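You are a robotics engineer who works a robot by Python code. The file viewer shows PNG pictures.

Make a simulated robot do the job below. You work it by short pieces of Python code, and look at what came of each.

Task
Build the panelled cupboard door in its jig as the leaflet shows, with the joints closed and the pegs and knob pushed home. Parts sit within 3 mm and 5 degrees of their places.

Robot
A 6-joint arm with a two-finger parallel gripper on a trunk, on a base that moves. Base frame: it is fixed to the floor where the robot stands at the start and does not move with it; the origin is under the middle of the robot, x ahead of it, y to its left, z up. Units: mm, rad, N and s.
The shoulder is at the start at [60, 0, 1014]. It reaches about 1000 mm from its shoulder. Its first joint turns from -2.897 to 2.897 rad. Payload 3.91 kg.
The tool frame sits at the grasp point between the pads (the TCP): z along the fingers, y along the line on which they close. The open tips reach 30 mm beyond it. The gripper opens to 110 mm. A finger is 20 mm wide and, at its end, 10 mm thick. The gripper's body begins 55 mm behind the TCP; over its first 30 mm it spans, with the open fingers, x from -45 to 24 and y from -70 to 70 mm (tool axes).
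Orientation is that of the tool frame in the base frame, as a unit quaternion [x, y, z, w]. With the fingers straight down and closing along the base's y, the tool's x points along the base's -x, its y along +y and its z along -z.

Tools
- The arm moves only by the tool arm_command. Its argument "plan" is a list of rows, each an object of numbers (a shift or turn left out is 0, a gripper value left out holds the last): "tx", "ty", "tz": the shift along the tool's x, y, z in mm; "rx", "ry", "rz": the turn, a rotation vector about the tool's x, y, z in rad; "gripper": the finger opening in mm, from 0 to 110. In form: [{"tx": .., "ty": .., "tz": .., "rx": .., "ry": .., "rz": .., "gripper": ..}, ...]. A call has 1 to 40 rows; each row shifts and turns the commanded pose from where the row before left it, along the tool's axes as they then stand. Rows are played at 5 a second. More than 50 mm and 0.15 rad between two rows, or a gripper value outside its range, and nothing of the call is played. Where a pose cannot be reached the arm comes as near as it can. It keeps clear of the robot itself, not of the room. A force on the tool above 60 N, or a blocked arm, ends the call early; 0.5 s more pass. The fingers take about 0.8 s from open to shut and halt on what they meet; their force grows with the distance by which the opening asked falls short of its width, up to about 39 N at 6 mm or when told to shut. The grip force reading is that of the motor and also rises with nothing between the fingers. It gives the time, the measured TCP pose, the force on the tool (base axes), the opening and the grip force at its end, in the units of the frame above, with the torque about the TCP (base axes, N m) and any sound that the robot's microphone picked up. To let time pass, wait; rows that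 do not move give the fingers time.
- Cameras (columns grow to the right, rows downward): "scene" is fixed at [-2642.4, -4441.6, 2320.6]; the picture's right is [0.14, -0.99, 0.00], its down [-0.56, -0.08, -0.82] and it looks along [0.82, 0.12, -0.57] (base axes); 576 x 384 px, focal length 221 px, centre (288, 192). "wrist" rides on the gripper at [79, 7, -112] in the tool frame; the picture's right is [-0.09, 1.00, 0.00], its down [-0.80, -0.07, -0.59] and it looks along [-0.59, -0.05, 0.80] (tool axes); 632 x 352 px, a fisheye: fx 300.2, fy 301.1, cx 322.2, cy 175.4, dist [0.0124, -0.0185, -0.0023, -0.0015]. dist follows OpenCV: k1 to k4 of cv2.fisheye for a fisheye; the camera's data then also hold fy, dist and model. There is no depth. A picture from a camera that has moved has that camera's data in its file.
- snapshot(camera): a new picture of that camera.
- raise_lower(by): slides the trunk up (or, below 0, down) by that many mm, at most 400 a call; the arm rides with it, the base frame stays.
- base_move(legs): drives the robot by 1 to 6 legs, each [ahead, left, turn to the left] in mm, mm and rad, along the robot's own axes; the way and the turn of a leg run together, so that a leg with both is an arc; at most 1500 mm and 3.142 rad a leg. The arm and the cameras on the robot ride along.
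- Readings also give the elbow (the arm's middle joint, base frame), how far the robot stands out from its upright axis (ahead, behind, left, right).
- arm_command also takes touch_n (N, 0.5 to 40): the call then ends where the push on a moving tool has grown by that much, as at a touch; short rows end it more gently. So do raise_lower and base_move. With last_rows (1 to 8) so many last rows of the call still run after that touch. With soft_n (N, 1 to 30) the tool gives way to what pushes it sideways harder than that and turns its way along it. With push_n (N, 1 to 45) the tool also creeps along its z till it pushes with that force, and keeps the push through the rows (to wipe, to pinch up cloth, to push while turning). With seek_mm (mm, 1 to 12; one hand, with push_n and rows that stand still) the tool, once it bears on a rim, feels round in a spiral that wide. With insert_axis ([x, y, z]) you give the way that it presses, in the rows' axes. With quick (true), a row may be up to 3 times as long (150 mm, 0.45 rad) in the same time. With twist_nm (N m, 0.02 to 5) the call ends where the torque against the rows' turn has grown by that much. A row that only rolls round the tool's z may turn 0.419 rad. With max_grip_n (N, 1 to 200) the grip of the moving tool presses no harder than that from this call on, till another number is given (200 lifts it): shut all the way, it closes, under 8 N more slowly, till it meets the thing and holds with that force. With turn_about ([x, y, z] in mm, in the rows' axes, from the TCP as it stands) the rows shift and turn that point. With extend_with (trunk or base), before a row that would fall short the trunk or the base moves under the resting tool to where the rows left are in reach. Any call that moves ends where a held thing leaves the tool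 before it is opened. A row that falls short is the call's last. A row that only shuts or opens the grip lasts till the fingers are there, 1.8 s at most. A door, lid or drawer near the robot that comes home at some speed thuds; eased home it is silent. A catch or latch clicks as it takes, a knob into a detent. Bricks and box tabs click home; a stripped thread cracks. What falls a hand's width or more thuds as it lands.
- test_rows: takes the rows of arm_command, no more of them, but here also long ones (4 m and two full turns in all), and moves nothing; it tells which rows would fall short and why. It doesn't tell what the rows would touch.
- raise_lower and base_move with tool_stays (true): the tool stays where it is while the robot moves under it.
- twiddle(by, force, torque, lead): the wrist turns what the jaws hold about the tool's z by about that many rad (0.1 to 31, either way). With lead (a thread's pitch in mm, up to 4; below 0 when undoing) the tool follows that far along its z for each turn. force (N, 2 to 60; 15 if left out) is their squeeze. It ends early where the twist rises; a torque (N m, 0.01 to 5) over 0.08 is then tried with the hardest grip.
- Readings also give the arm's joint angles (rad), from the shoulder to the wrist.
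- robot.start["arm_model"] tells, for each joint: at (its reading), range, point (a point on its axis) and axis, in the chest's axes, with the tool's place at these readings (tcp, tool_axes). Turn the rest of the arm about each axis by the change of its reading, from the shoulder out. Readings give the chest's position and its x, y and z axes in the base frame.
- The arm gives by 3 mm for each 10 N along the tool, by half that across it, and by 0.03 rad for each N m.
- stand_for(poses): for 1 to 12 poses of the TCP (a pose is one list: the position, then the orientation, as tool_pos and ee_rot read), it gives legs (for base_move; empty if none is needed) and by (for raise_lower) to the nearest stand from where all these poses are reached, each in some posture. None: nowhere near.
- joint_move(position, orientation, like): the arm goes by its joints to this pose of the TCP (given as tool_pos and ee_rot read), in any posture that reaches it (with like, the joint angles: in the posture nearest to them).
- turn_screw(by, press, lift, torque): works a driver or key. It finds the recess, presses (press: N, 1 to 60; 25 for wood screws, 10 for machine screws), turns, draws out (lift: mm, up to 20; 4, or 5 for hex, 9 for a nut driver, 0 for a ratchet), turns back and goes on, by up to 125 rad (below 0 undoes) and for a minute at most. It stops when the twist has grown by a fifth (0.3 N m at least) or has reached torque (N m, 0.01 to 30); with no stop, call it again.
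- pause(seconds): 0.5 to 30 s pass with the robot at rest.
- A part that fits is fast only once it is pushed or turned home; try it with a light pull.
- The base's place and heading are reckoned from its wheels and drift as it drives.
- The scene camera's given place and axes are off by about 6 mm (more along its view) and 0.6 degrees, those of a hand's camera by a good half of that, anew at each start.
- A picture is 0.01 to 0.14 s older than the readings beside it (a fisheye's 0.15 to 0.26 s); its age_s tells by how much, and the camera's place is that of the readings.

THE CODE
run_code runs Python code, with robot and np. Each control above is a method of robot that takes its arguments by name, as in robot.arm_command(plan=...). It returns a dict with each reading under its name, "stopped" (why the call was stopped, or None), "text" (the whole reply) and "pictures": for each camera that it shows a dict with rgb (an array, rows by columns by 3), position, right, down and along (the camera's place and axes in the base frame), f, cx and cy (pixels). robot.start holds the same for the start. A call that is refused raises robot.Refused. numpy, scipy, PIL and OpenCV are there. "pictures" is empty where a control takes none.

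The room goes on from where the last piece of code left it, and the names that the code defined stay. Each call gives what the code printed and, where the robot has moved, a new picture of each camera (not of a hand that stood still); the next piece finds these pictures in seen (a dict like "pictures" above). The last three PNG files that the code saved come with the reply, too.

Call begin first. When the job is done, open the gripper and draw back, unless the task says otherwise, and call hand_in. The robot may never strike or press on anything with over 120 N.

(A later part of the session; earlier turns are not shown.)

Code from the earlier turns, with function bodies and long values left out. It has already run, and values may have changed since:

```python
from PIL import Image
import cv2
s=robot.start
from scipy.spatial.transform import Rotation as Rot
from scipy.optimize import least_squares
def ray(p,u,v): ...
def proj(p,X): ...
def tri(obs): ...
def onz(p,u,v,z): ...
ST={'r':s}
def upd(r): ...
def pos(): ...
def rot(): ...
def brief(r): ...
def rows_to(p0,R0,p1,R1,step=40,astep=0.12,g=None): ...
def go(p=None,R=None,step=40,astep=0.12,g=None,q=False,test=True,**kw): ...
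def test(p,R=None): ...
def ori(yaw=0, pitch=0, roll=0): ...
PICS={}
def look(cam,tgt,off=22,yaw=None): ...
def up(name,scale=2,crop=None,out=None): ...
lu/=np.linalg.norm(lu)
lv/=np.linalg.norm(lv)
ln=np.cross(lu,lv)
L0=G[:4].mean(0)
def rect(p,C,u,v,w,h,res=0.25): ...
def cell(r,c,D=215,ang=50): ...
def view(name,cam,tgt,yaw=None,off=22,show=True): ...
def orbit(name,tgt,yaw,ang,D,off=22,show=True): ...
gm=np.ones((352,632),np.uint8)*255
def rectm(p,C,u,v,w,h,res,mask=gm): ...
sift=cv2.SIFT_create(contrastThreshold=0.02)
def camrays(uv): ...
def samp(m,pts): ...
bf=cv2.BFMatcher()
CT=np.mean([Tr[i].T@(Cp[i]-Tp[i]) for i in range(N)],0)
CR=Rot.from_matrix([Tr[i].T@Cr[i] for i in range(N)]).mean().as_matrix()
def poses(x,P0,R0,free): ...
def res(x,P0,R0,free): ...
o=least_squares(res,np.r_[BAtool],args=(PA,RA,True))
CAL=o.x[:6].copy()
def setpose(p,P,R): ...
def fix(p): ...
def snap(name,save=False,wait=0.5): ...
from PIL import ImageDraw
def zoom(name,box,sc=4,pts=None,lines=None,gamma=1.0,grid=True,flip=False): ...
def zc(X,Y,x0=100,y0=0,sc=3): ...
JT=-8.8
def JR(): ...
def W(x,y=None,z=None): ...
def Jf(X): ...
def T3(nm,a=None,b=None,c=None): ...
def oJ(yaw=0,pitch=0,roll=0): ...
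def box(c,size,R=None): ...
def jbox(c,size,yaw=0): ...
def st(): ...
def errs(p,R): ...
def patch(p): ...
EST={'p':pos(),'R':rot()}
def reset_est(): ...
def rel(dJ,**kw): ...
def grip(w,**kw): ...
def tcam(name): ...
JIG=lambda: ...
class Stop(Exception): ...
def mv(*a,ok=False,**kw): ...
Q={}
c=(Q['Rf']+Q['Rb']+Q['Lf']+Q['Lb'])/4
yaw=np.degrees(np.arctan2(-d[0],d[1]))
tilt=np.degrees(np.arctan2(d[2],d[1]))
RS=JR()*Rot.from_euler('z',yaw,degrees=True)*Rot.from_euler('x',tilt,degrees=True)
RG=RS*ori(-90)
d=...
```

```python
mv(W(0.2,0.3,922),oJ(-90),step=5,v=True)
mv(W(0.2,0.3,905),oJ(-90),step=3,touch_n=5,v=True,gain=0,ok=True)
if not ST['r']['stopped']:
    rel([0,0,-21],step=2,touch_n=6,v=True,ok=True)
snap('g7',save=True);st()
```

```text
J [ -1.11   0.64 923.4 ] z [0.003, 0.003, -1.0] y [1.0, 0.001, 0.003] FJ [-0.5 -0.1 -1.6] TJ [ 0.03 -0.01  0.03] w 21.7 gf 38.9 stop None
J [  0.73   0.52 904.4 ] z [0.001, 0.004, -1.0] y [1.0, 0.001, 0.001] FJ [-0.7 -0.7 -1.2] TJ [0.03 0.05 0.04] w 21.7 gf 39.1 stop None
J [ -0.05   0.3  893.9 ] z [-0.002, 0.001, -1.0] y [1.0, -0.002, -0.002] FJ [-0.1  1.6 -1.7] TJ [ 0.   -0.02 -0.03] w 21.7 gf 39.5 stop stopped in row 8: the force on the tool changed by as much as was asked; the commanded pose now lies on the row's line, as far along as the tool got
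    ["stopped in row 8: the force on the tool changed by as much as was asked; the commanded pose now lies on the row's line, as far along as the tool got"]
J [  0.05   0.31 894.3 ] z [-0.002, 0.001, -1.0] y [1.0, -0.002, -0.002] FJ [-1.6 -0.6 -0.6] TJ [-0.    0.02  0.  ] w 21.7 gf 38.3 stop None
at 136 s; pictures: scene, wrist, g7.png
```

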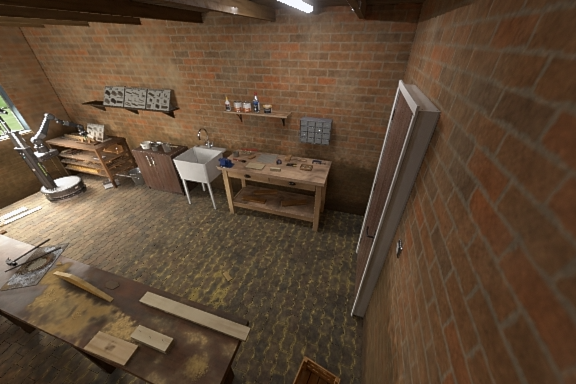

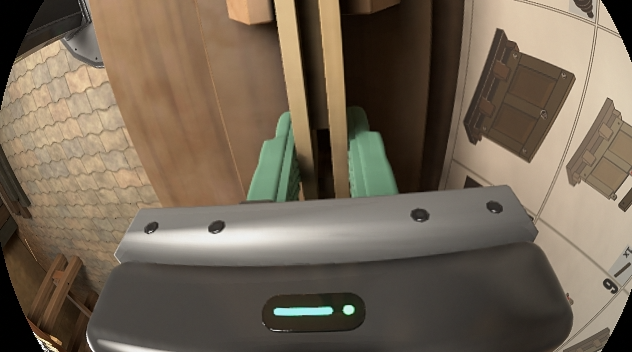

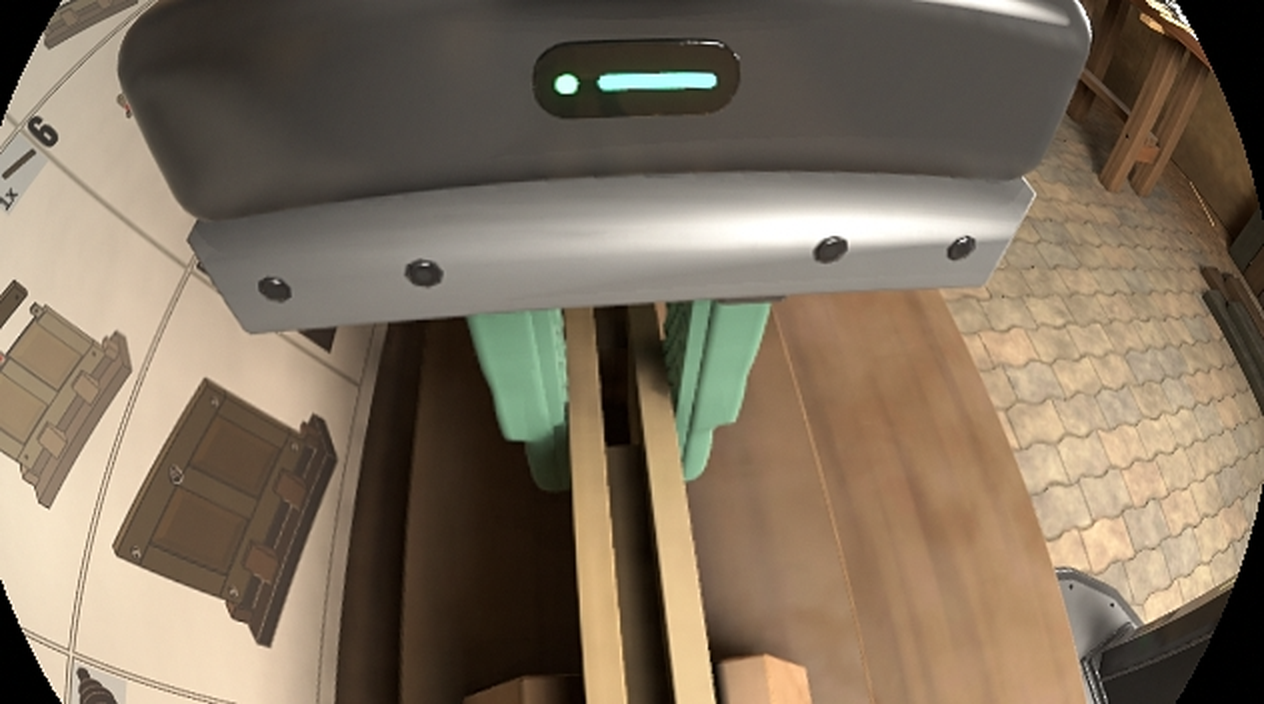

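```python
rel([0,0,-9],step=1.5,touch_n=12,v=True,ok=True)
upd(robot.pause(seconds=0.5));st()
```

```text
J [  0.    0.  893.4] z [-0.002, 0.001, -1.0] y [1.0, -0.002, -0.002] FJ [-1.6 -0.8  0.1] TJ [0.04 0.05 0.  ] w 21.7 gf 38.8 stop stopped in row 6: the force on the tool changed by as much as was asked; the commanded pose now lies on the row's line, as far along as the tool got
    ["stopped in row 6: the force on the tool changed by as much as was asked; the commanded pose now lies on the row's line, as far along as the tool got"]
J [ -0.2   -0.03 893.4 ] z [-0.002, 0.001, -1.0] y [1.0, -0.002, -0.002] FJ [-0.4 -0.6 -1.3] TJ [-0.14  0.06 -0.08] w 21.7 gf 39.2 stop None
at 138 s; pictures: scene, wrist
```

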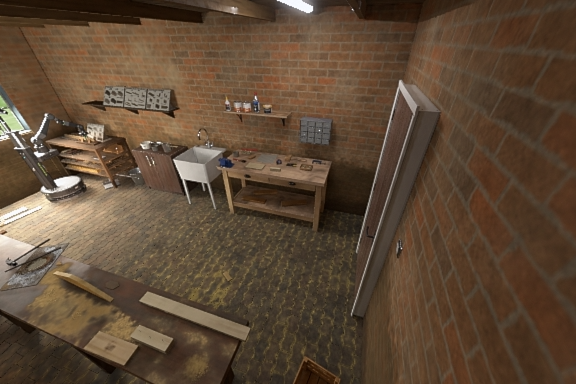

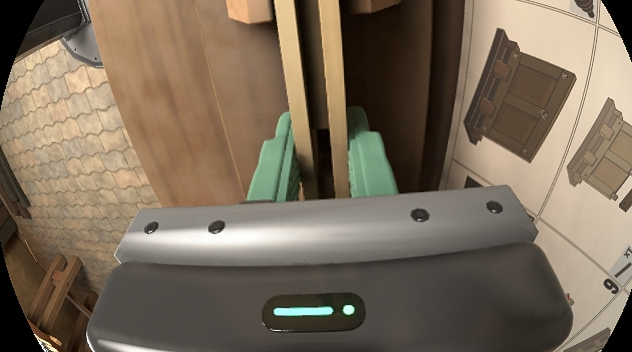

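```python
grip(45);rel([0,0,90],step=25)
mv(W(-40,0,1020),oJ(-45),g=110)
P,R=look(W(-270,0,1030),W(0,0,870),yaw=JT);print(test(P,R));mv(P,R,v=True)
snap('k1')
P,R=look(W(-70,0,1170),W(0,0,880),yaw=JT);print(test(P,R));mv(P,R,v=True)
snap('k2')
zoom('k1',(100,0,560,210),3).save('a.png')
zoom('k2',(100,0,560,210),3).save('b.png')
```

```text
every row is in reach
J [-140.12   -6.72  988.  ] z [0.608, -0.002, -0.794] y [-0.002, 1.0, -0.004] FJ [-0.2  1.1 -0.1] TJ [ 0.01 -0.01  0.02] w 109.8 gf 0.1 stop None
every row is in reach
J [  -6.36   -6.65 1047.6 ] z [-0.146, -0.001, -0.989] y [0.003, 1.0, -0.001] FJ [0.1 0.5 0.9] TJ [-0.01 -0.03  0.04] w 109.8 gf 0.0 stop None
at 147 s; pictures: scene, wrist, a.png, b.png
```

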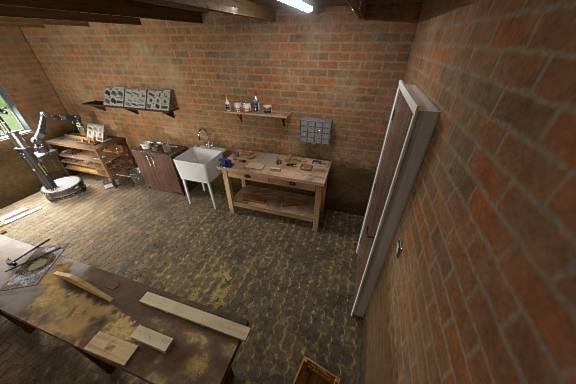

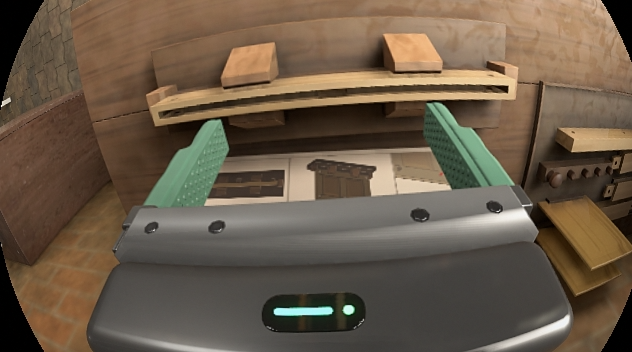

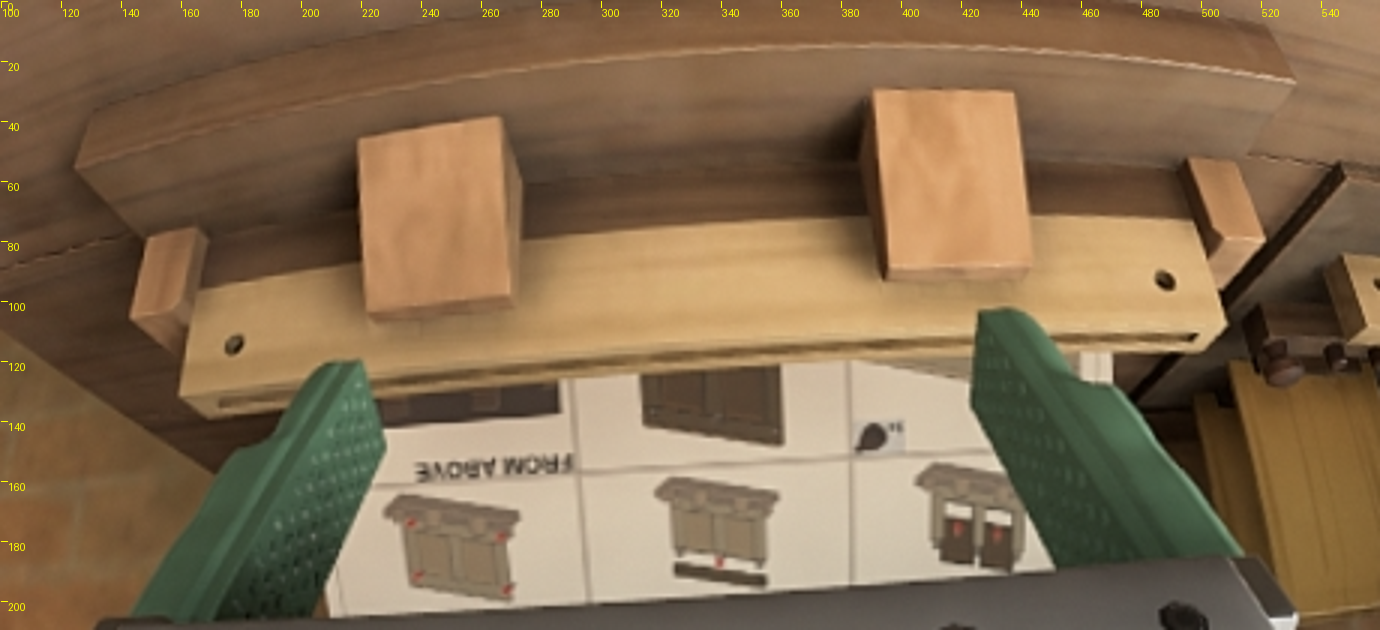

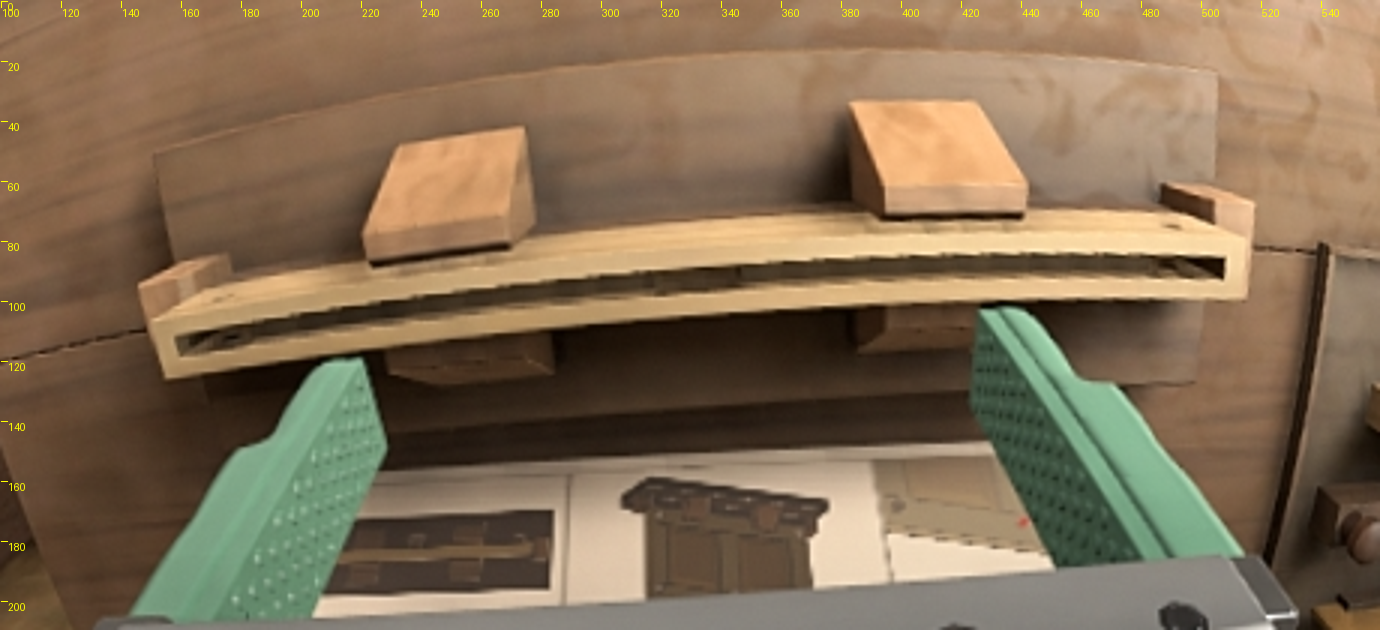

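```python
for nm,a,b in[('Rf',(178,394),(149,322)),('Rb',(207,419),(166,379)),('Lf',(1226,323),(1249,237)),('Lb',(1200,352),(1247,298)),('hR',(234,344),(222,299)),('hL',(1164,280),(1175,226)),('baseR',(75,166),(154,155)),('baseL',(1296,81),(1217,72)),('mLf',(1199,334),(1225,256)),('mRf',(214,399),(174,335))]:
    X,e=tri([(PICS['k1'],*zc(*a)),(PICS['k2'],*zc(*b))]);Q[nm]=Jf(X);print(nm,Jf(X),np.abs(e).max())
def onJ(p,u,v,ax,val):
    o,d=ray(p,u,v);o=Jf(o);d=JR().inv().apply(d);return o+d*(val-o[ax])/d[ax]
for a in[(198,290),(700,225),(1190,219),(700,169),(178,394),(1226,323),(234,344),(1164,280)]: print(onJ(PICS['k1'],*zc(*a),0,-11))
for a in[(520,283),(700,266),(860,256)]:
    print('bed edge',tri([(PICS['j4'],*zc(700,276)),(PICS['j3'],*zc(700,269))])[0] if 0 else '',onJ(PICS['j4'],*zc(700,276),0,-10.5),onJ(PICS['j3'],*zc(700,269),0,-10.5));break
def ortho(name,c,w,h,res=0.25,plane='top',gamma=1.0,tick=10):
    p=PICS[name] if isinstance(name,str) else name
    u=JR().apply([0,-1,0]);v=JR().apply([1,0,0]) if plane=='top' else np.array([0,0,1.])
    a=rect(p,W(c),u,v,w,h,res)
    if gamma!=1: a=(255*(a/255.)**gamma).astype(np.uint8)
    im=Image.fromarray(a);d=ImageDraw.Draw(im);cv=c[0] if plane=='top' else c[2]
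    for y in np.arange(np.ceil((c[1]-w/2)/tick)*tick,c[1]+w/2,tick):
        X=(c[1]+w/2-y)/res;d.line([(X,0),(X,6)],fill='yellow');d.text((X+2,4),'%d'%y,fill='yellow')
    for x in np.arange(np.ceil((cv-h/2)/tick)*tick,cv+h/2,tick):
        Y=(cv+h/2-x)/res;d.line([(0,Y),(6,Y)],fill='yellow');d.text((8,Y-5),'%d'%x,fill='yellow')
    return im
Image.fromarray(np.vstack([np.array(ortho('k1',[-11,0,865],440,100,0.33,'front',tick=20)),np.array(ortho('k2',[0,0,899.5],440,60,0.33,tick=20))])).save('a.png')
```

```text
Rf [ -11.2  -190.77  898.07] 0.3
Rb [  10.04 -189.73  899.34] 0.2
Lf [-11.81 189.38 898.3 ] 1.4
Lb [  9.85 189.43 899.66] 1.9
hR [ -11.05 -168.68  880.84] 0.2
hL [-11.21 168.01 880.83] 1.4
baseR [ -69.09 -219.06  827.19] 0.0
baseL [-68.98 218.99 827.86] 0.6
mLf [ -4.99 179.82 899.12] 0.7
mRf [  -4.87 -179.39  899.34] 1.3
[ -11.   -189.84  854.08]
[-11.     1.66 854.02]
[-11.   187.25 852.88]
[-11.     3.21 829.47]
[ -11.   -190.57  897.86]
[-11.   188.36 897.35]
[ -11.   -168.47  880.75]
[-11.   166.51 880.26]
bed edge  [-10.5   -0.54 854.74] [-10.5    2.35 852.91]
at 147 s; pictures: a.png
```

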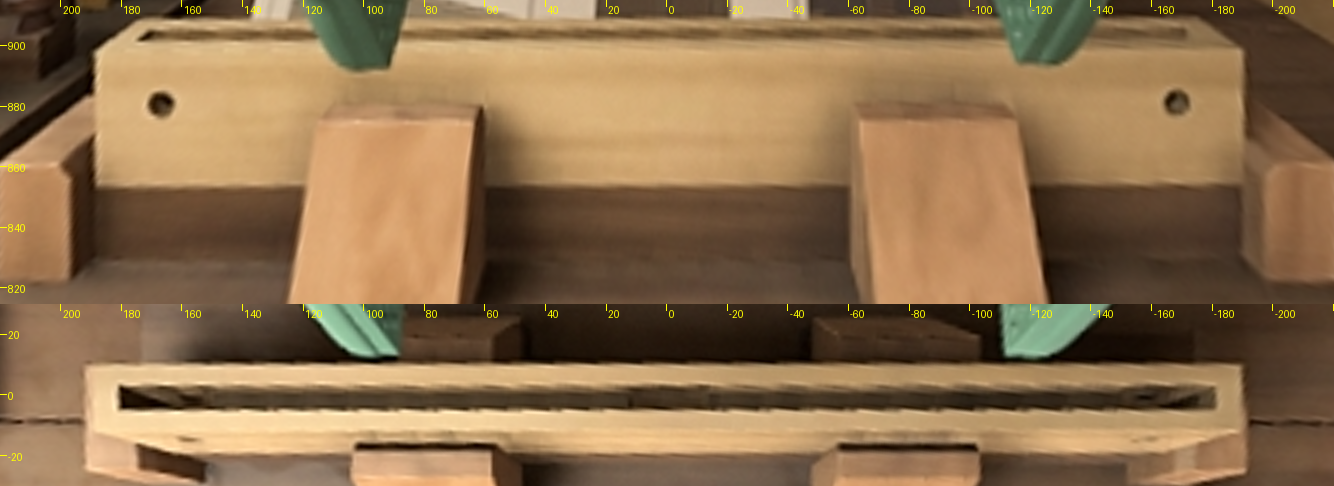

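```python
AM=s['arm_model'];AQ=np.array(AM['at']);AP=np.array(AM['point']);AA=np.array(AM['axis']);AR=np.array(AM['range']);IDX=[0,1,3,4,5,6]
def fk(q,full=False):
    R=np.eye(3);t=np.zeros(3);pts=[]
    for i in IDX:
        pts.append(R@AP[i]+t)
        Ri=Rot.from_rotvec(AA[i]/np.linalg.norm(AA[i])*(q[i]-AQ[i])).as_matrix()
        t=t+R@(AP[i]-Ri@AP[i]);R=R@Ri
    P=R@np.array(AM['tcp'])+t;Rt=R@np.array(AM['tool_axes']).T
    return (P,Rt,pts) if full else (P,Rt)
r=ST['r'];P,Rt=fk(np.array(r['joint angles']));ca=np.array(r['chest axes']).T
print(ca@P+r['chest position'],pos(),(Rot.from_matrix(ca@Rt)*rot().inv()).as_rotvec())
def ik(Pj,Rw,base,chz=1014,hd=0,seeds=None):
    # Pj in J, Rw world rot, base (x,y) in J, heading hd rel. J
    Rb=Rot.from_euler('z',hd,degrees=True).inv()
    Pc=Rb.apply(np.array(Pj,float)-[base[0],base[1],chz]);Rc=(Rb*JR().inv()*Rw).as_matrix()
    def f(x):
        q=np.zeros(7);q[IDX]=x;P,R=fk(q)
        return np.r_[(P-Pc)/300,Rot.from_matrix(R@Rc.T).as_rotvec()]
    out=[];a=-np.arctan2(Pc[1],Pc[0]-60)
    for sd in seeds or [[a,0.5,1.4,j5,j6,j7] for j5 in(-1.5,0,1.5) for j6 in(-1,1) for j7 in(-2,0,2)]:
        o=least_squares(f,sd,bounds=(AR[IDX,0],AR[IDX,1]),max_nfev=40)
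        if o.cost<1e-6 and not any(np.abs(o.x-y).max()<0.05 for y in out): out.append(o.x)
    return out
print([onJ(PICS['g4'],u,v,2,800) for u,v in[(140,72),(166,165)]],[onJ(PICS['g5'],u,v,2,800) for u,v in[(76,10),(130,180)]])
print('wall',[onJ(PICS['t1'],u,v,2,800) for u,v in[(540,46),(520,150)]])
for base in[(-490,330),(-490,420)]:
  print(base)
  for nm,Pj,R,cz in[('r3',(267,610,836),oJ(-90),1014),('r3+',(267,610,836),oJ(90),1014),('r3up',(267,610,1000),oJ(-90),1125),('railL',(-19,168,980),oJ(0,90),1125),('railM',(-19,0,980),oJ(0,90),1125),('railR',(-19,-168,980),oJ(0,90),1125),('pan2',(285,420,1020),oJ(-90),1125),('panR',(0,-84,1250),oJ(-90),1125)]:
    print(nm,ik(Pj,R,base,cz))
```

```text
[ 548.41 -326.6  1048.7 ] [ 549.1 -326.5 1047.6] [-0. -0.  0.]
[array([-177.26,   25.3 ,  800.  ]), array([-186.63,  -84.88,  800.  ])] [array([-172.16,  572.44,  800.  ]), array([-181.24,  386.49,  800.  ])]
wall [array([  8.08, 875.42, 800.  ]), array([219.36, 869.99, 800.  ])]
(-490, 330)
r3 [array([-0.47,  1.33,  0.45,  0.  ,  1.36,  2.04])]
r3+ [array([-0.47,  1.33,  0.45,  0.  ,  1.36, -1.1 ])]
r3up [array([-0.47,  1.27,  0.42,  0.  ,  1.45,  2.04])]
railL [array([ 0.45,  1.23,  2.23, -0.47, -1.86, -0.14])]
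railM [array([ 0.91,  1.17,  1.94, -0.91, -1.55,  0.02]), array([ 1.09,  1.13,  1.66,  2.03,  1.41, -2.83])]
railR [array([ 1.13,  1.25,  1.5 , -1.16, -1.41,  0.36]), array([ 1.21,  1.21,  1.21,  1.84,  1.34, -2.45])]
pan2 [array([-0.21,  1.16,  0.61,  0.  ,  1.38,  1.78])]
panR [array([0.66, 0.68, 0.85, 0.  , 1.61, 0.91])]
(-490, 420)
r3 [array([-0.35,  1.25,  0.64,  0.  ,  1.26,  1.93])]
r3+ [array([-0.35,  1.25,  0.64,  0.  ,  1.26, -1.22])]
r3up [array([-0.35,  1.18,  0.61,  0.  ,  1.35,  1.93])]
railL [array([ 0.74,  1.18,  2.1 , -0.75, -1.67, -0.09]), array([ 1.  ,  1.13,  1.84,  2.14,  1.48, -3.  ])]
railM [array([ 1.05,  1.2 ,  1.72, -1.06, -1.46,  0.19]), array([ 1.16,  1.16,  1.43,  1.92,  1.36, -2.62])]
railR [array([ 1.2 ,  1.35,  1.19, -1.26, -1.36,  0.58]), array([ 1.25,  1.31,  0.9 ,  1.76,  1.32, -2.23])]
pan2 [array([-0.09,  1.14,  0.64,  0.  ,  1.36,  1.66])]
panR [array([0.77, 0.87, 0.52, 0.  , 1.75, 0.8 ])]
at 147 s; pictures: none, as the robot has not moved
```

```python
DFT={'R':Rot.identity(),'t':np.zeros(3)}
def pos(): return DFT['R'].apply(np.array(ST['r']['tool_pos'],float))+DFT['t']
def rot(): return DFT['R']*Rot.from_quat(ST['r']['ee_rot'])
def fix(p):
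    D=DFT['R'].as_matrix()
    c=D@np.array(p['position'])+DFT['t'];R=D@np.stack([p['right'],p['down'],p['along']],1);p['raw']=(c,R)
    P=(c+p['tp']+p['tR']@CT)/2;R=Rot.from_matrix([R,p['tR']@CR]).mean().as_matrix()
    setpose(p,P+R@CAL[:3],R@Rot.from_rotvec(CAL[3:]/1000).as_matrix())
# refined leaflet plane
xo=o.x if len(o.x)>9 else None
n_=ln+lu*40.65/1000+lv*(-146.07)/1000;n_/=np.linalg.norm(n_);LC=L0+ln*2.27
LU=np.cross([0,0,1],n_);LU/=np.linalg.norm(LU);LV=np.cross(n_,LU);LN=n_
print(Jf(LC),JR().inv().apply(LN),JR().inv().apply(LU))
mv(W(-130,100,1120),oJ(0))
tgt=W(-495,370,0);cur=np.array(ST['r']['robot x, y, heading'][:2]+[0]);d=JR().inv().apply(tgt-cur);print(d)
r=upd(robot.base_move(legs=[[0,0,float(np.radians(JT))],[0,float(d[1]),0],[float(d[0]),0,0]]));print(r['text']);reset_est()
```

```text
[165.9    6.09 917.76] [-0.87  0.02  0.5 ] [-0.03 -1.    0.  ]
[101.43 139.84   0.  ]
time_s: 152.1
tool_pos: [523.7, -147.1, 1120.3]
ee_rot: [0.149, 0.989, 0.0, -0.001]
ft_force: [0.1, -0.4, 0.1]
wrist_torque: [0.02, 0.01, 0.01]
width: 109.8
finger_force: 0.1
joint angles: [0.337, 0.304, 0.0, 1.447, -0.002, 1.391, -0.188]
elbow: [249.3, 74.9, 1438.6]
trunk travel left (down, up): [-429.0, 111.0]
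robot x, y, heading: [116.6, 122.8, -0.157]
stands out: [508.0, 280.0, 280.0, 280.0]
chest position: [118.3, 121.5, 1012.9]
chest axes: [[0.9884, -0.1521, -0.0008], [0.1521, 0.9884, 0.0005], [0.0007, -0.0006, 1.0]]
at 152 s; pictures: scene, wrist
```

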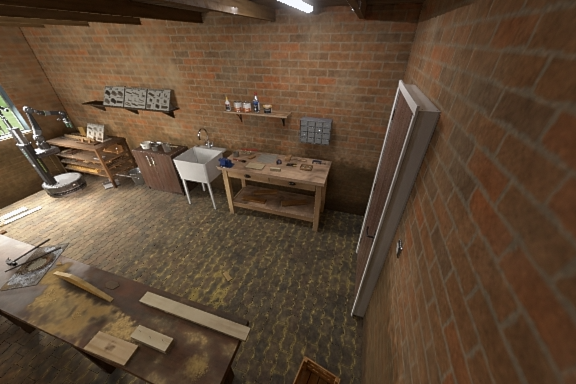

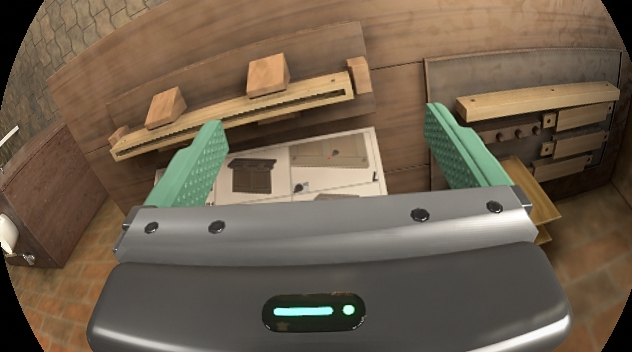

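```python
def lfeat(p,mask=gm,res=0.6):
    im,mk,m=rectm(p,LC+LV*10,LU,LV,420,300,res,mask)
    g=cv2.cvtColor(im,cv2.COLOR_RGB2GRAY)
    kp,de=sift.detectAndCompute(g,cv2.erode(mk,np.ones((15,15),np.uint8)))
    if de is None: return None
    pt=np.array([k.pt for k in kp]);ok=np.array([k.size<25 for k in kp])
    X=LC+LV*10+np.outer(-210+pt[:,0]*res,LU)+np.outer(150-pt[:,1]*res,LV)
    return X[ok],de[ok],samp(m,pt)[ok],pt[ok]
LMAP=[lfeat(PICS[n]) for n in('l1','c01','c00','c10','c11','c12','c02','c22','c21','c20','j2')]
def lmatch(p,mask=gm):
    f=lfeat(p,mask);Xs=[];UV=[]
    if f is None: return np.zeros((0,3)),np.zeros((0,2))
    for X,de,_,pt in LMAP:
        ms=[m for m,n2 in bf.knnMatch(f[1],de,k=2) if m.distance<0.75*n2.distance and np.linalg.norm(f[0][m.queryIdx]-X[m.trainIdx])<25]
        if len(ms)<10: continue
        a=np.array([m.queryIdx for m in ms]);b=np.array([m.trainIdx for m in ms])
        H,inl=cv2.findHomography(f[3][a],pt[b],cv2.RANSAC,1.5)
        if H is None or inl.sum()<10: continue
        k=inl[:,0]>0;Xs.append(X[b[k]]);UV.append(f[2][a[k]])
    if not Xs: return np.zeros((0,3)),np.zeros((0,2))
    return np.concatenate(Xs),np.concatenate(UV)
def moved(p,R,t,c):
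    q=dict(p);M_=R.as_matrix()
    setpose(q,M_@(p['position']-c)+c+t,M_@np.stack([p['right'],p['down'],p['along']],1));q['tp']=M_@(p['tp']-c)+c+t;q['tR']=M_@p['tR'];return q
def reloc(nms,apply=False):
    D=[(PICS[n],)+lmatch(PICS[n]) for n in nms];print([len(d[1]) for d in D]);c=W(0,0,900)
    def f(x,DD):
        R=Rot.from_rotvec([0,0,x[3]/1000]);t=JR().apply(x[:3])
        return np.concatenate([(proj(moved(p,R,t,c),X)-uv).ravel()/np.sqrt(len(X)/100) for p,X,uv in DD if len(X)])
    for d in D:
        if len(d[1]): o=least_squares(f,np.zeros(4),args=([d],),loss='soft_l1');print('  one',o.x,np.std(o.fun)*np.sqrt(len(d[1])/100))
    o=least_squares(f,np.zeros(4),args=(D,),loss='soft_l1');print('all',o.x)
    if apply:
        x=o.x.copy();x[2]=0
        R=Rot.from_rotvec([0,0,x[3]/1000]);t=JR().apply(x[:3])
        DFT['t']=R.apply(DFT['t']-c)+c+t;DFT['R']=R*DFT['R']
        EST['p']=R.apply(EST['p']-c)+c+t;EST['R']=R*EST['R']
        for n in nms: PICS[n]=moved(PICS[n],R,t,c)
    return o.x
def view(name,cam,tgt,yaw=0,off=22):
    P,R=look(W(cam),W(tgt),off=off,yaw=None if yaw is None else JT+yaw)
    t=test(P,R)
    if 'every' not in t: print(name,t);return False
    mv(P,R);snap(name);print(name,Jf(pos()));return True
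view('m1',[-100,100,1130],[130,60,890],yaw=-10)
view('m2',[-100,-80,1130],[130,-40,890],yaw=10)
view('m3',[-10,140,1150],[20,0,880],yaw=-75)
reloc(['m1','m2','m3'],apply=True)
STILE=jbox([-0.3,-0.3,876.3],[22,380,44.5])
Image.fromarray(np.vstack([np.array(zoom(n,(60,0,600,140),2,lines=STILE)) for n in('m1','m2','m3')])).save('a.png')
```

```text
m1 [  11.8    72.15 1055.7 ]
m2 [  12.85  -67.33 1054.5 ]
m3 [   6.16   51.04 1047.8 ]
[470, 602, 653]
  one [ 2.27  1.31  0.14 -1.92] 0.27207291536630673
  one [ 2.28  1.23  0.79 -2.37] 0.2450300531232436
  one [ 1.96 -0.41 -0.63  1.73] 0.2528837600235849
all [1.68 0.37 0.53 1.56]
at 159 s; pictures: scene, wrist, a.png
```

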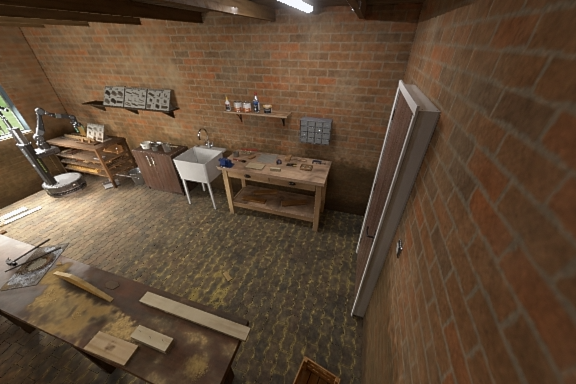

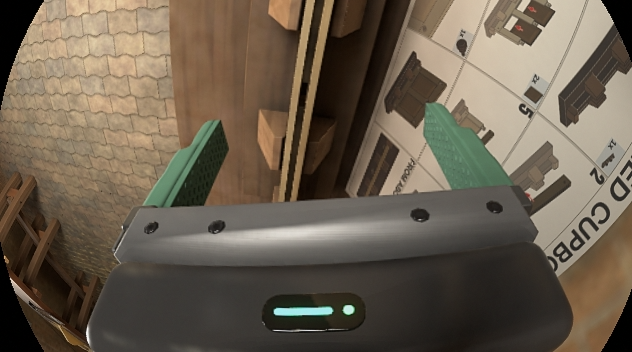

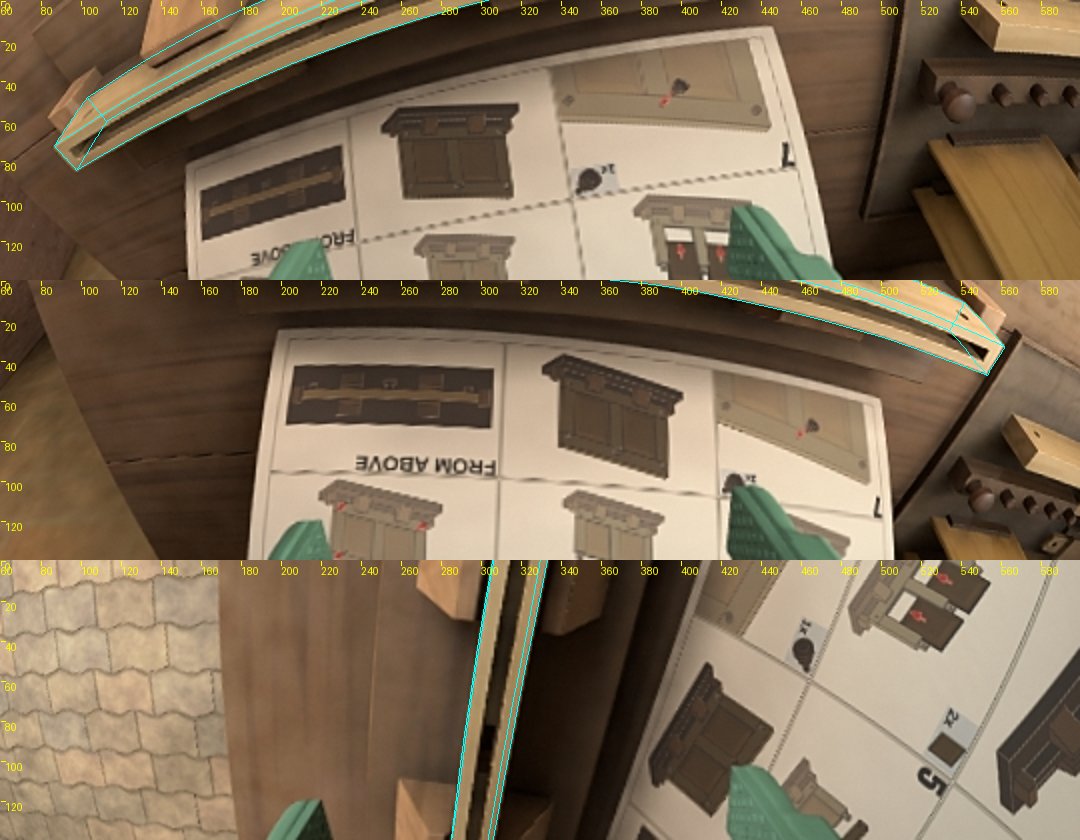

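```python
mv(W(40,450,1120),oJ(-90),g=70)
mv(W(150,660,1080),oJ(-90))
mv(W(150,680,960),oJ(-90));snap('r1')
for x in(310,300,290,280):
    t=test(W(x,680,950),oJ(-90));print(x,t)
    if 'every' in t: break
mv(W(x,680,950),oJ(-90));snap('r2');st()
zoom('r1',(200,0,520,210),4,gamma=0.6).save('a.png');zoom('r2',(80,0,400,210),4,gamma=0.6).save('b.png')
```

```text
310 would fall short: row 2 (row 2: joint 3 at its end (1 is at the shoulder); short by 34.0 mm and 0.0 rad; no clear posture reaches the last pose from here; it does with the base 100.0 mm ahead and 0.0 to the left; it does with the tool turned by [0.314, -0.419, 0.0] rad about the base axes; with extend_with the robot looks for a place from which the rows are in reach)
300 would fall short: row 2 (row 2: joint 3 at its end (1 is at the shoulder); short by 24.0 mm and 0.0 rad; no clear posture reaches the last pose from here; it does with the base 100.0 mm ahead and 0.0 to the left; it does with the tool turned by [0.314, -0.419, 0.0] rad about the base axes; with extend_with the robot looks for a place from which the rows are in reach)
290 would fall short: row 2 (row 2: joint 3 at its end (1 is at the shoulder); short by 13.0 mm and 0.0 rad; the last pose is in reach with the trunk moved by 100.0 mm; with extend_with the robot looks for a place from which the rows are in reach)
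280 every row is in reach
    ['out of reach, approached as far as the arm can: row 4 (row 4: joint 3 at its end (1 is at the shoulder); short by 4.0 mm and 0.0 rad)']
J [277.21 677.79 950.1 ] z [0.003, 0.0, -1.0] y [1.0, -0.001, 0.003] FJ [-0.2  0.1  0.1] TJ [ 0.   -0.01 -0.01] w 69.9 gf 0.0 stop None
at 168 s; pictures: scene, wrist, a.png, b.png
```

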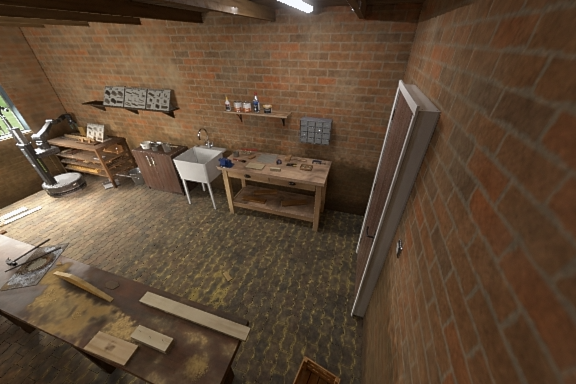

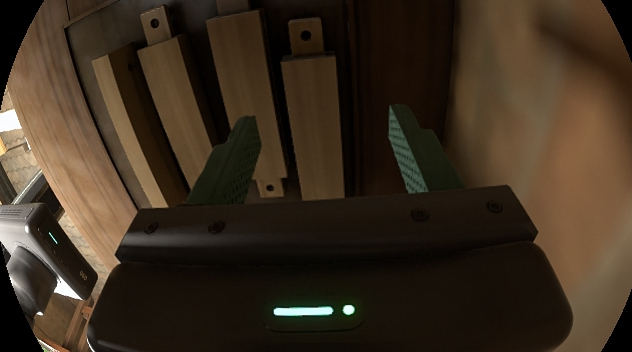

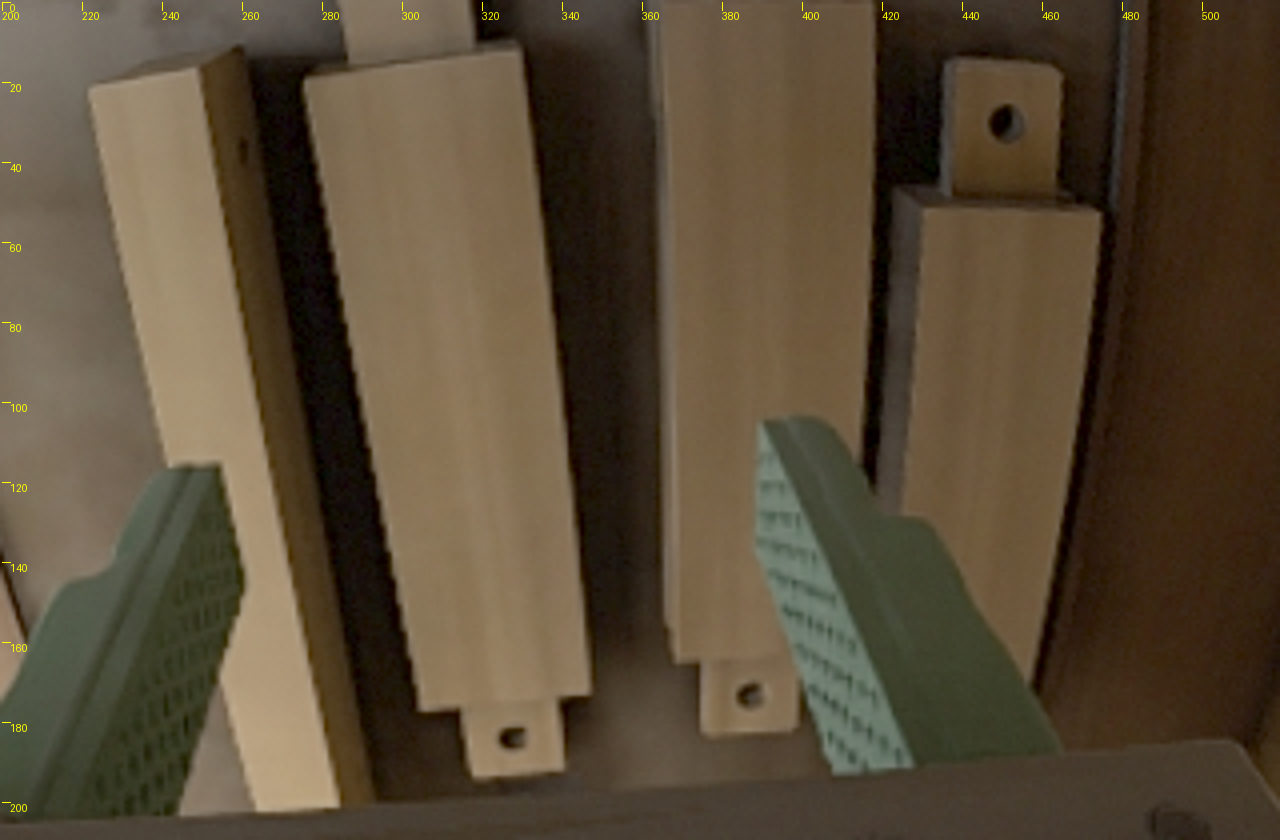

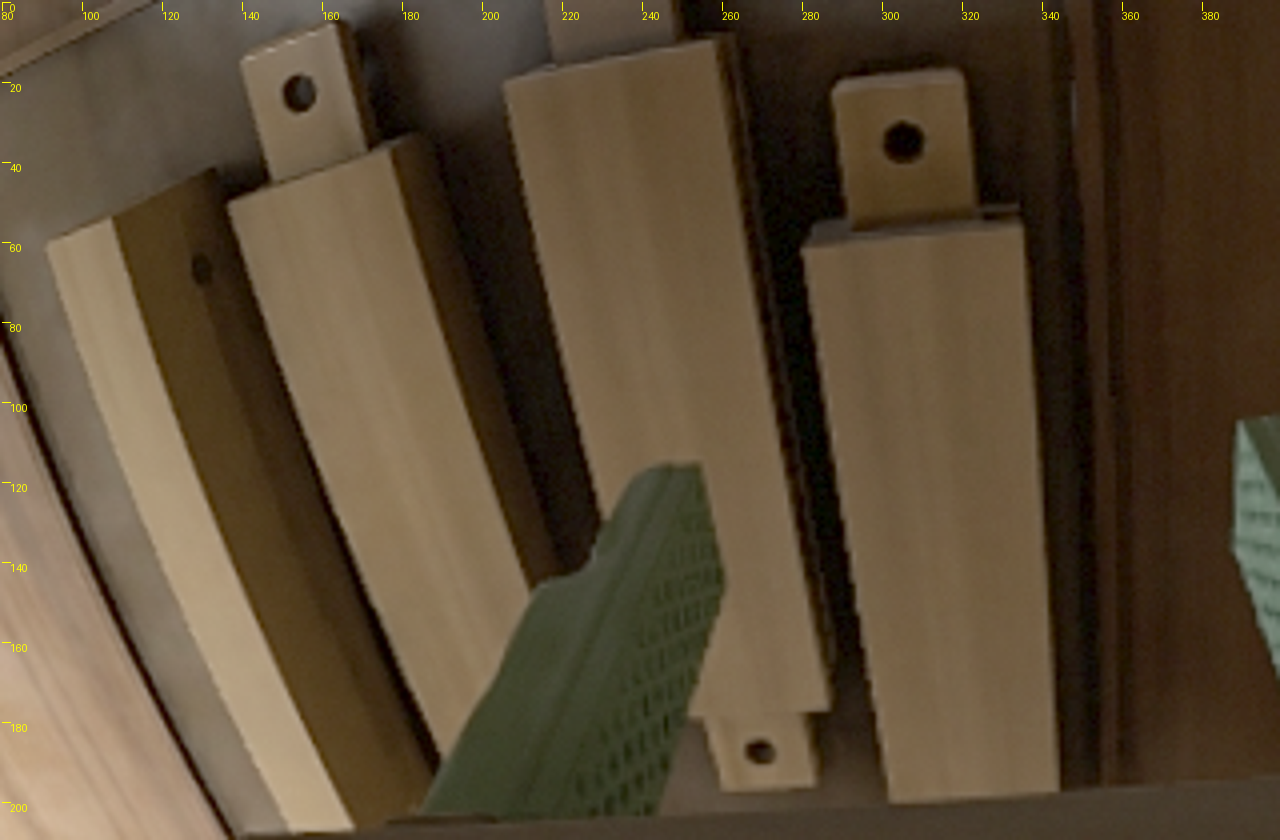

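```python
mv(W(200,680,960),oJ(-90))
def T2(nm,a,b):
    X,e=tri([(PICS['r1'],*zc(*a,200,0,4)),(PICS['r2'],*zc(*b,80,0,4))]);Q[nm]=Jf(X);print(nm,Jf(X),np.abs(e).max())
T2('s2Lf',(88,88),(46,243));T2('s2Lb',(199,67),(112,217));T2('s2Lbb',(243,46),(217,168))
T2('r1Lf',(303,79),(227,204));T2('r1Lb',(523,51),(388,148))
T2('r2Rb',(806,660),(829,711));T2('r2hR',(751,695),(760,751))
T2('r3Lf',(923,208),(802,250));T2('r3Lb',(1102,212),(1024,222));T2('r3hL',(1007,123),(903,142));T2('r3tip',(1003,59),(897,72))
print('wall',onJ(PICS['r2'],455,60,2,800))
Image.fromarray(np.hstack([np.array(ortho(n,[190,640,827],260,240,0.4,gamma=0.6)) for n in('r1','r2')])).save('a.png')
for n,pts in dict(r1=[(303,79),(523,51),(419,712),(591,694),(674,662),(662,5),(876,5),(923,208),(1102,212),(1037,670)]).items():
    print([onJ(PICS[n],*zc(*a,200,0,4),2,827)[:2] for a in pts])
print([onJ(PICS['r2'],*zc(*a,80,0,4),2,827)[:2] for a in [(227,204),(388,148),(503,80),(718,40),(829,711),(802,250),(1024,222),(890,800),(1061,790)]])
```

```text
s2Lf [ 79.81 735.03 849.62] 0.1
s2Lb [101.79 735.06 849.81] 0.1
s2Lbb [101.27 734.27 805.16] 0.2
r1Lf [116.97 727.14 827.17] 0.3
r1Lb [161.18 728.77 827.96] 0.4
r2Rb [228.34 560.8  805.9 ] 0.3
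r2hR [210.48 559.06 818.52] 0.1
r3Lf [244.39 692.14 827.08] 0.2
r3Lb [289.07 692.62 825.19] 0.4
r3hL [266.39 710.58 819.34] 0.1
r3tip [266.45 724.71 815.54] 0.1
wall [401.96 679.41 800.  ]
[array([116.95, 727.38]), array([161.19, 728.37]), array([121.9 , 567.65]), array([166.76, 569.57]), array([188.29, 577.82]), array([189.29, 736.37]), array([233.25, 736.43]), array([244.4 , 692.31]), array([288.16, 692.74]), array([289.43, 567.2 ])]
[array([116.83, 726.87]), array([160.69, 728.97]), array([189.38, 737.25]), array([234.01, 736.89]), array([232.92, 576.86]), array([244.37, 691.93]), array([289.03, 693.41]), array([244.33, 546.44]), array([289.32, 546.07])]
at 169 s; pictures: scene, wrist, a.png
```

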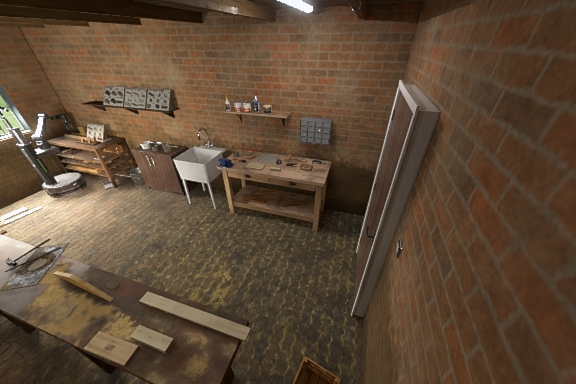

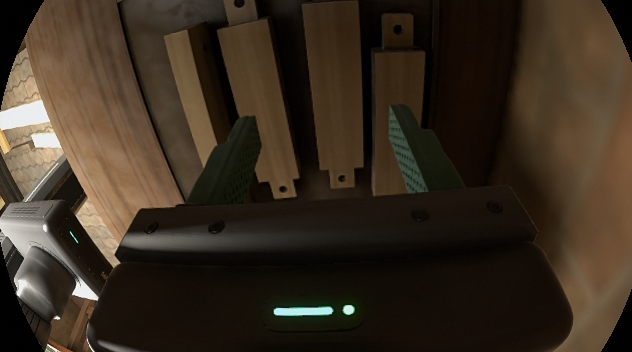

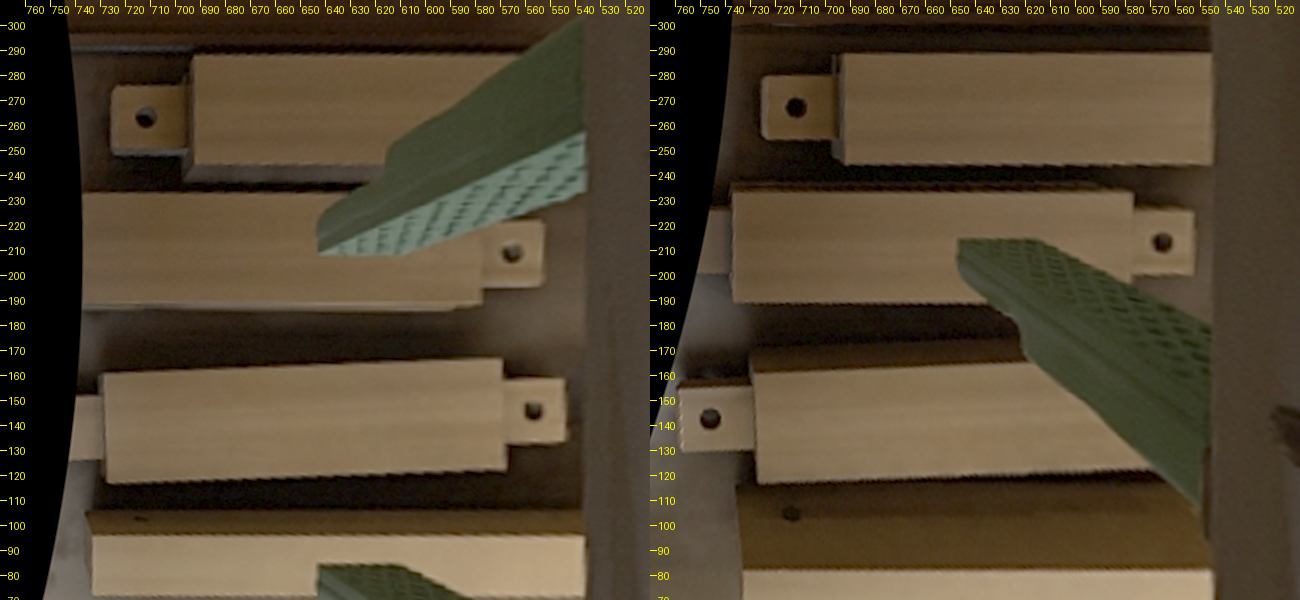

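```python
q=tcam('g4')
def ont(q,u,v,ax,val):
    o,d=ray(q,u,v);return o+d*(val-o[ax])/d[ax]
print([ont(q,*zc(*a,200,0,5),0,10) for a in[(505,680),(452,695),(405,990),(722,665),(765,672),(803,980),(610,546)]])
mv(W(91,544.5,960),oJ(-90),g=36)
mv(W(91,500,905),oJ(-90),v=True)
snap('g8')
zoom('g8',(200,0,440,210),4,gamma=0.7,lines=jbox([90.8,544.7,827.4],[22,380,44.5])).save('a.png')
```

```text
[array([10.  , -8.74,  2.7 ]), array([ 10.  , -13.33,   0.77]), array([ 10.  , -12.93, -38.49]), array([10.  , 10.51,  2.49]), array([10.  , 14.16,  0.72]), array([ 10.  ,  13.4 , -40.02]), array([10.  ,  0.48, 29.77])]
J [ 89.75 497.25 905.2 ] z [0.002, -0.001, -1.0] y [1.0, -0.001, 0.002] FJ [ 0.   0.  -0.9] TJ [-0.03 -0.02  0.  ] w 36.0 gf 0.0 stop None
at 172 s; pictures: scene, wrist, a.png
```

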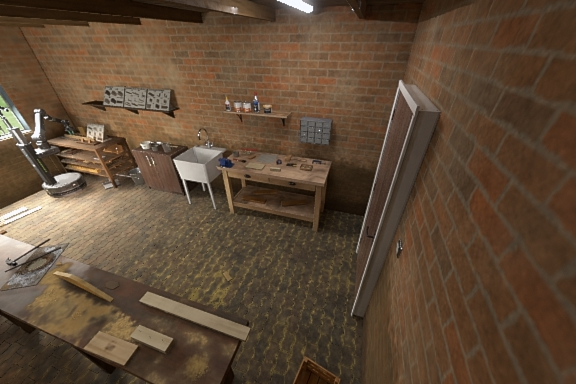

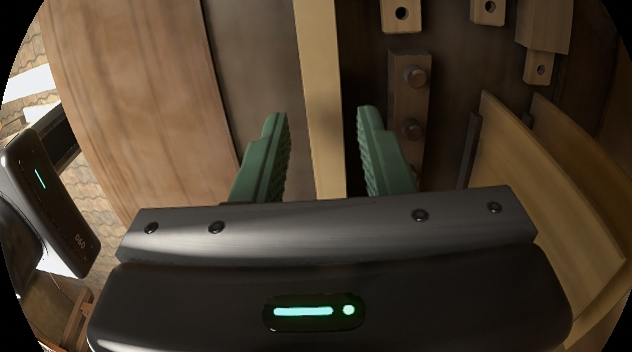

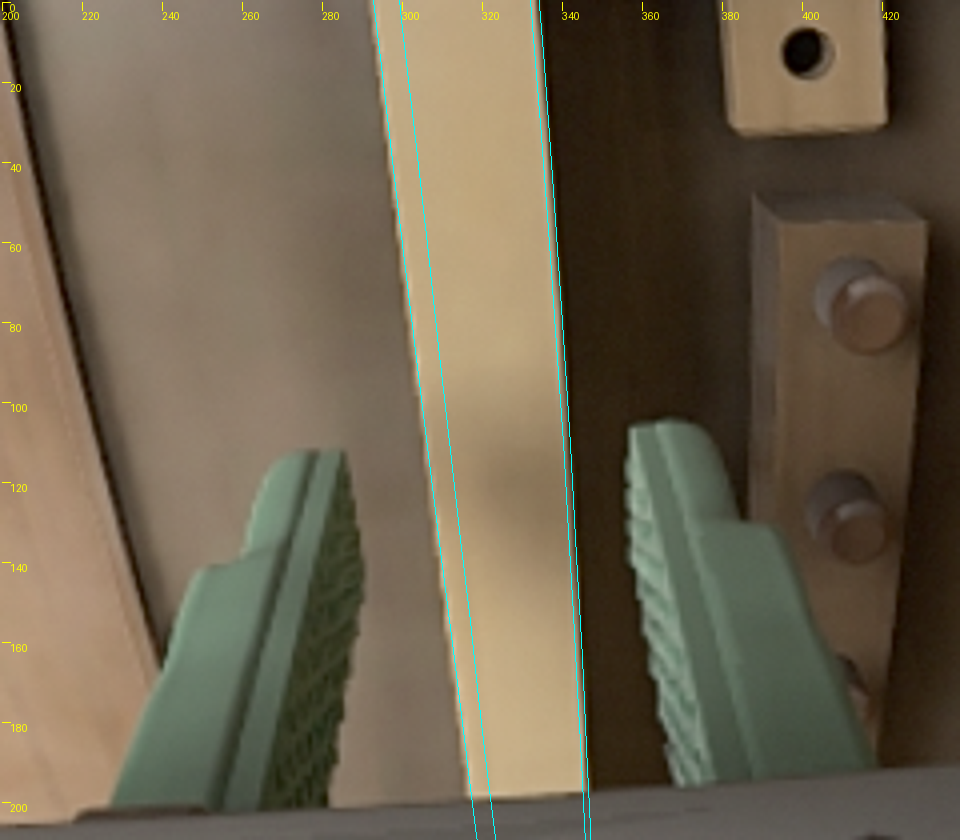

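```python
mv(W(90.8,544.5,895),oJ(-90),step=20)
mv(W(90.8,544.5,848),oJ(-90),step=15,touch_n=5,v=True)
grip(0);st()
rel([0,0,5],step=2.5,v=True)
rel([-42,0,0],step=6,v=True)
rel([0,0,-8],step=1.5,touch_n=4,v=True,ok=True)
grip(40)
rel([0,0,100],step=25,v=True)
```

```text
J [ 90.56 546.47 849.  ] z [0.002, -0.001, -1.0] y [1.0, -0.001, 0.002] FJ [-0.3 -0.5 -1.3] TJ [ 0.03 -0.02 -0.04] w 36.0 gf 0.0 stop None
J [ 90.99 545.62 849.  ] z [-0.005, 0.007, -1.0] y [1.0, -0.001, -0.005] FJ [ 0.3  0.5 -0.4] TJ [ 0.    0.05 -0.02] w 21.7 gf 39.2 stop None
J [ 92.58 546.48 853.7 ] z [-0.005, 0.007, -1.0] y [1.0, -0.001, -0.005] FJ [ 0.  -0.2 -1.6] TJ [-0.03 -0.01  0.01] w 21.7 gf 38.3 stop None
J [ 49.83 546.07 853.  ] z [-0.005, 0.007, -1.0] y [1.0, -0.001, -0.005] FJ [-0.3  0.2 -2. ] TJ [-0.03 -0.02  0.01] w 21.7 gf 39.1 stop None
J [ 47.89 547.48 848.2 ] z [-0.005, 0.007, -1.0] y [1.0, -0.001, -0.005] FJ [ 0.2 -0.9 -0.3] TJ [ 0.18 -0.01  0.04] w 21.7 gf 38.9 stop stopped in row 6: the force on the tool changed by as much as was asked; the commanded pose now lies on the row's line, as far along as the tool got
    ["stopped in row 6: the force on the tool changed by as much as was asked; the commanded pose now lies on the row's line, as far along as the tool got"]
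J [ 47.96 546.99 947.2 ] z [-0.006, 0.008, -1.0] y [1.0, -0.001, -0.006] FJ [ 0.4 -0.  -0.6] TJ [-0.02 -0.01  0.01] w 40.0 gf 0.1 stop None
at 184 s; pictures: scene, wrist
```

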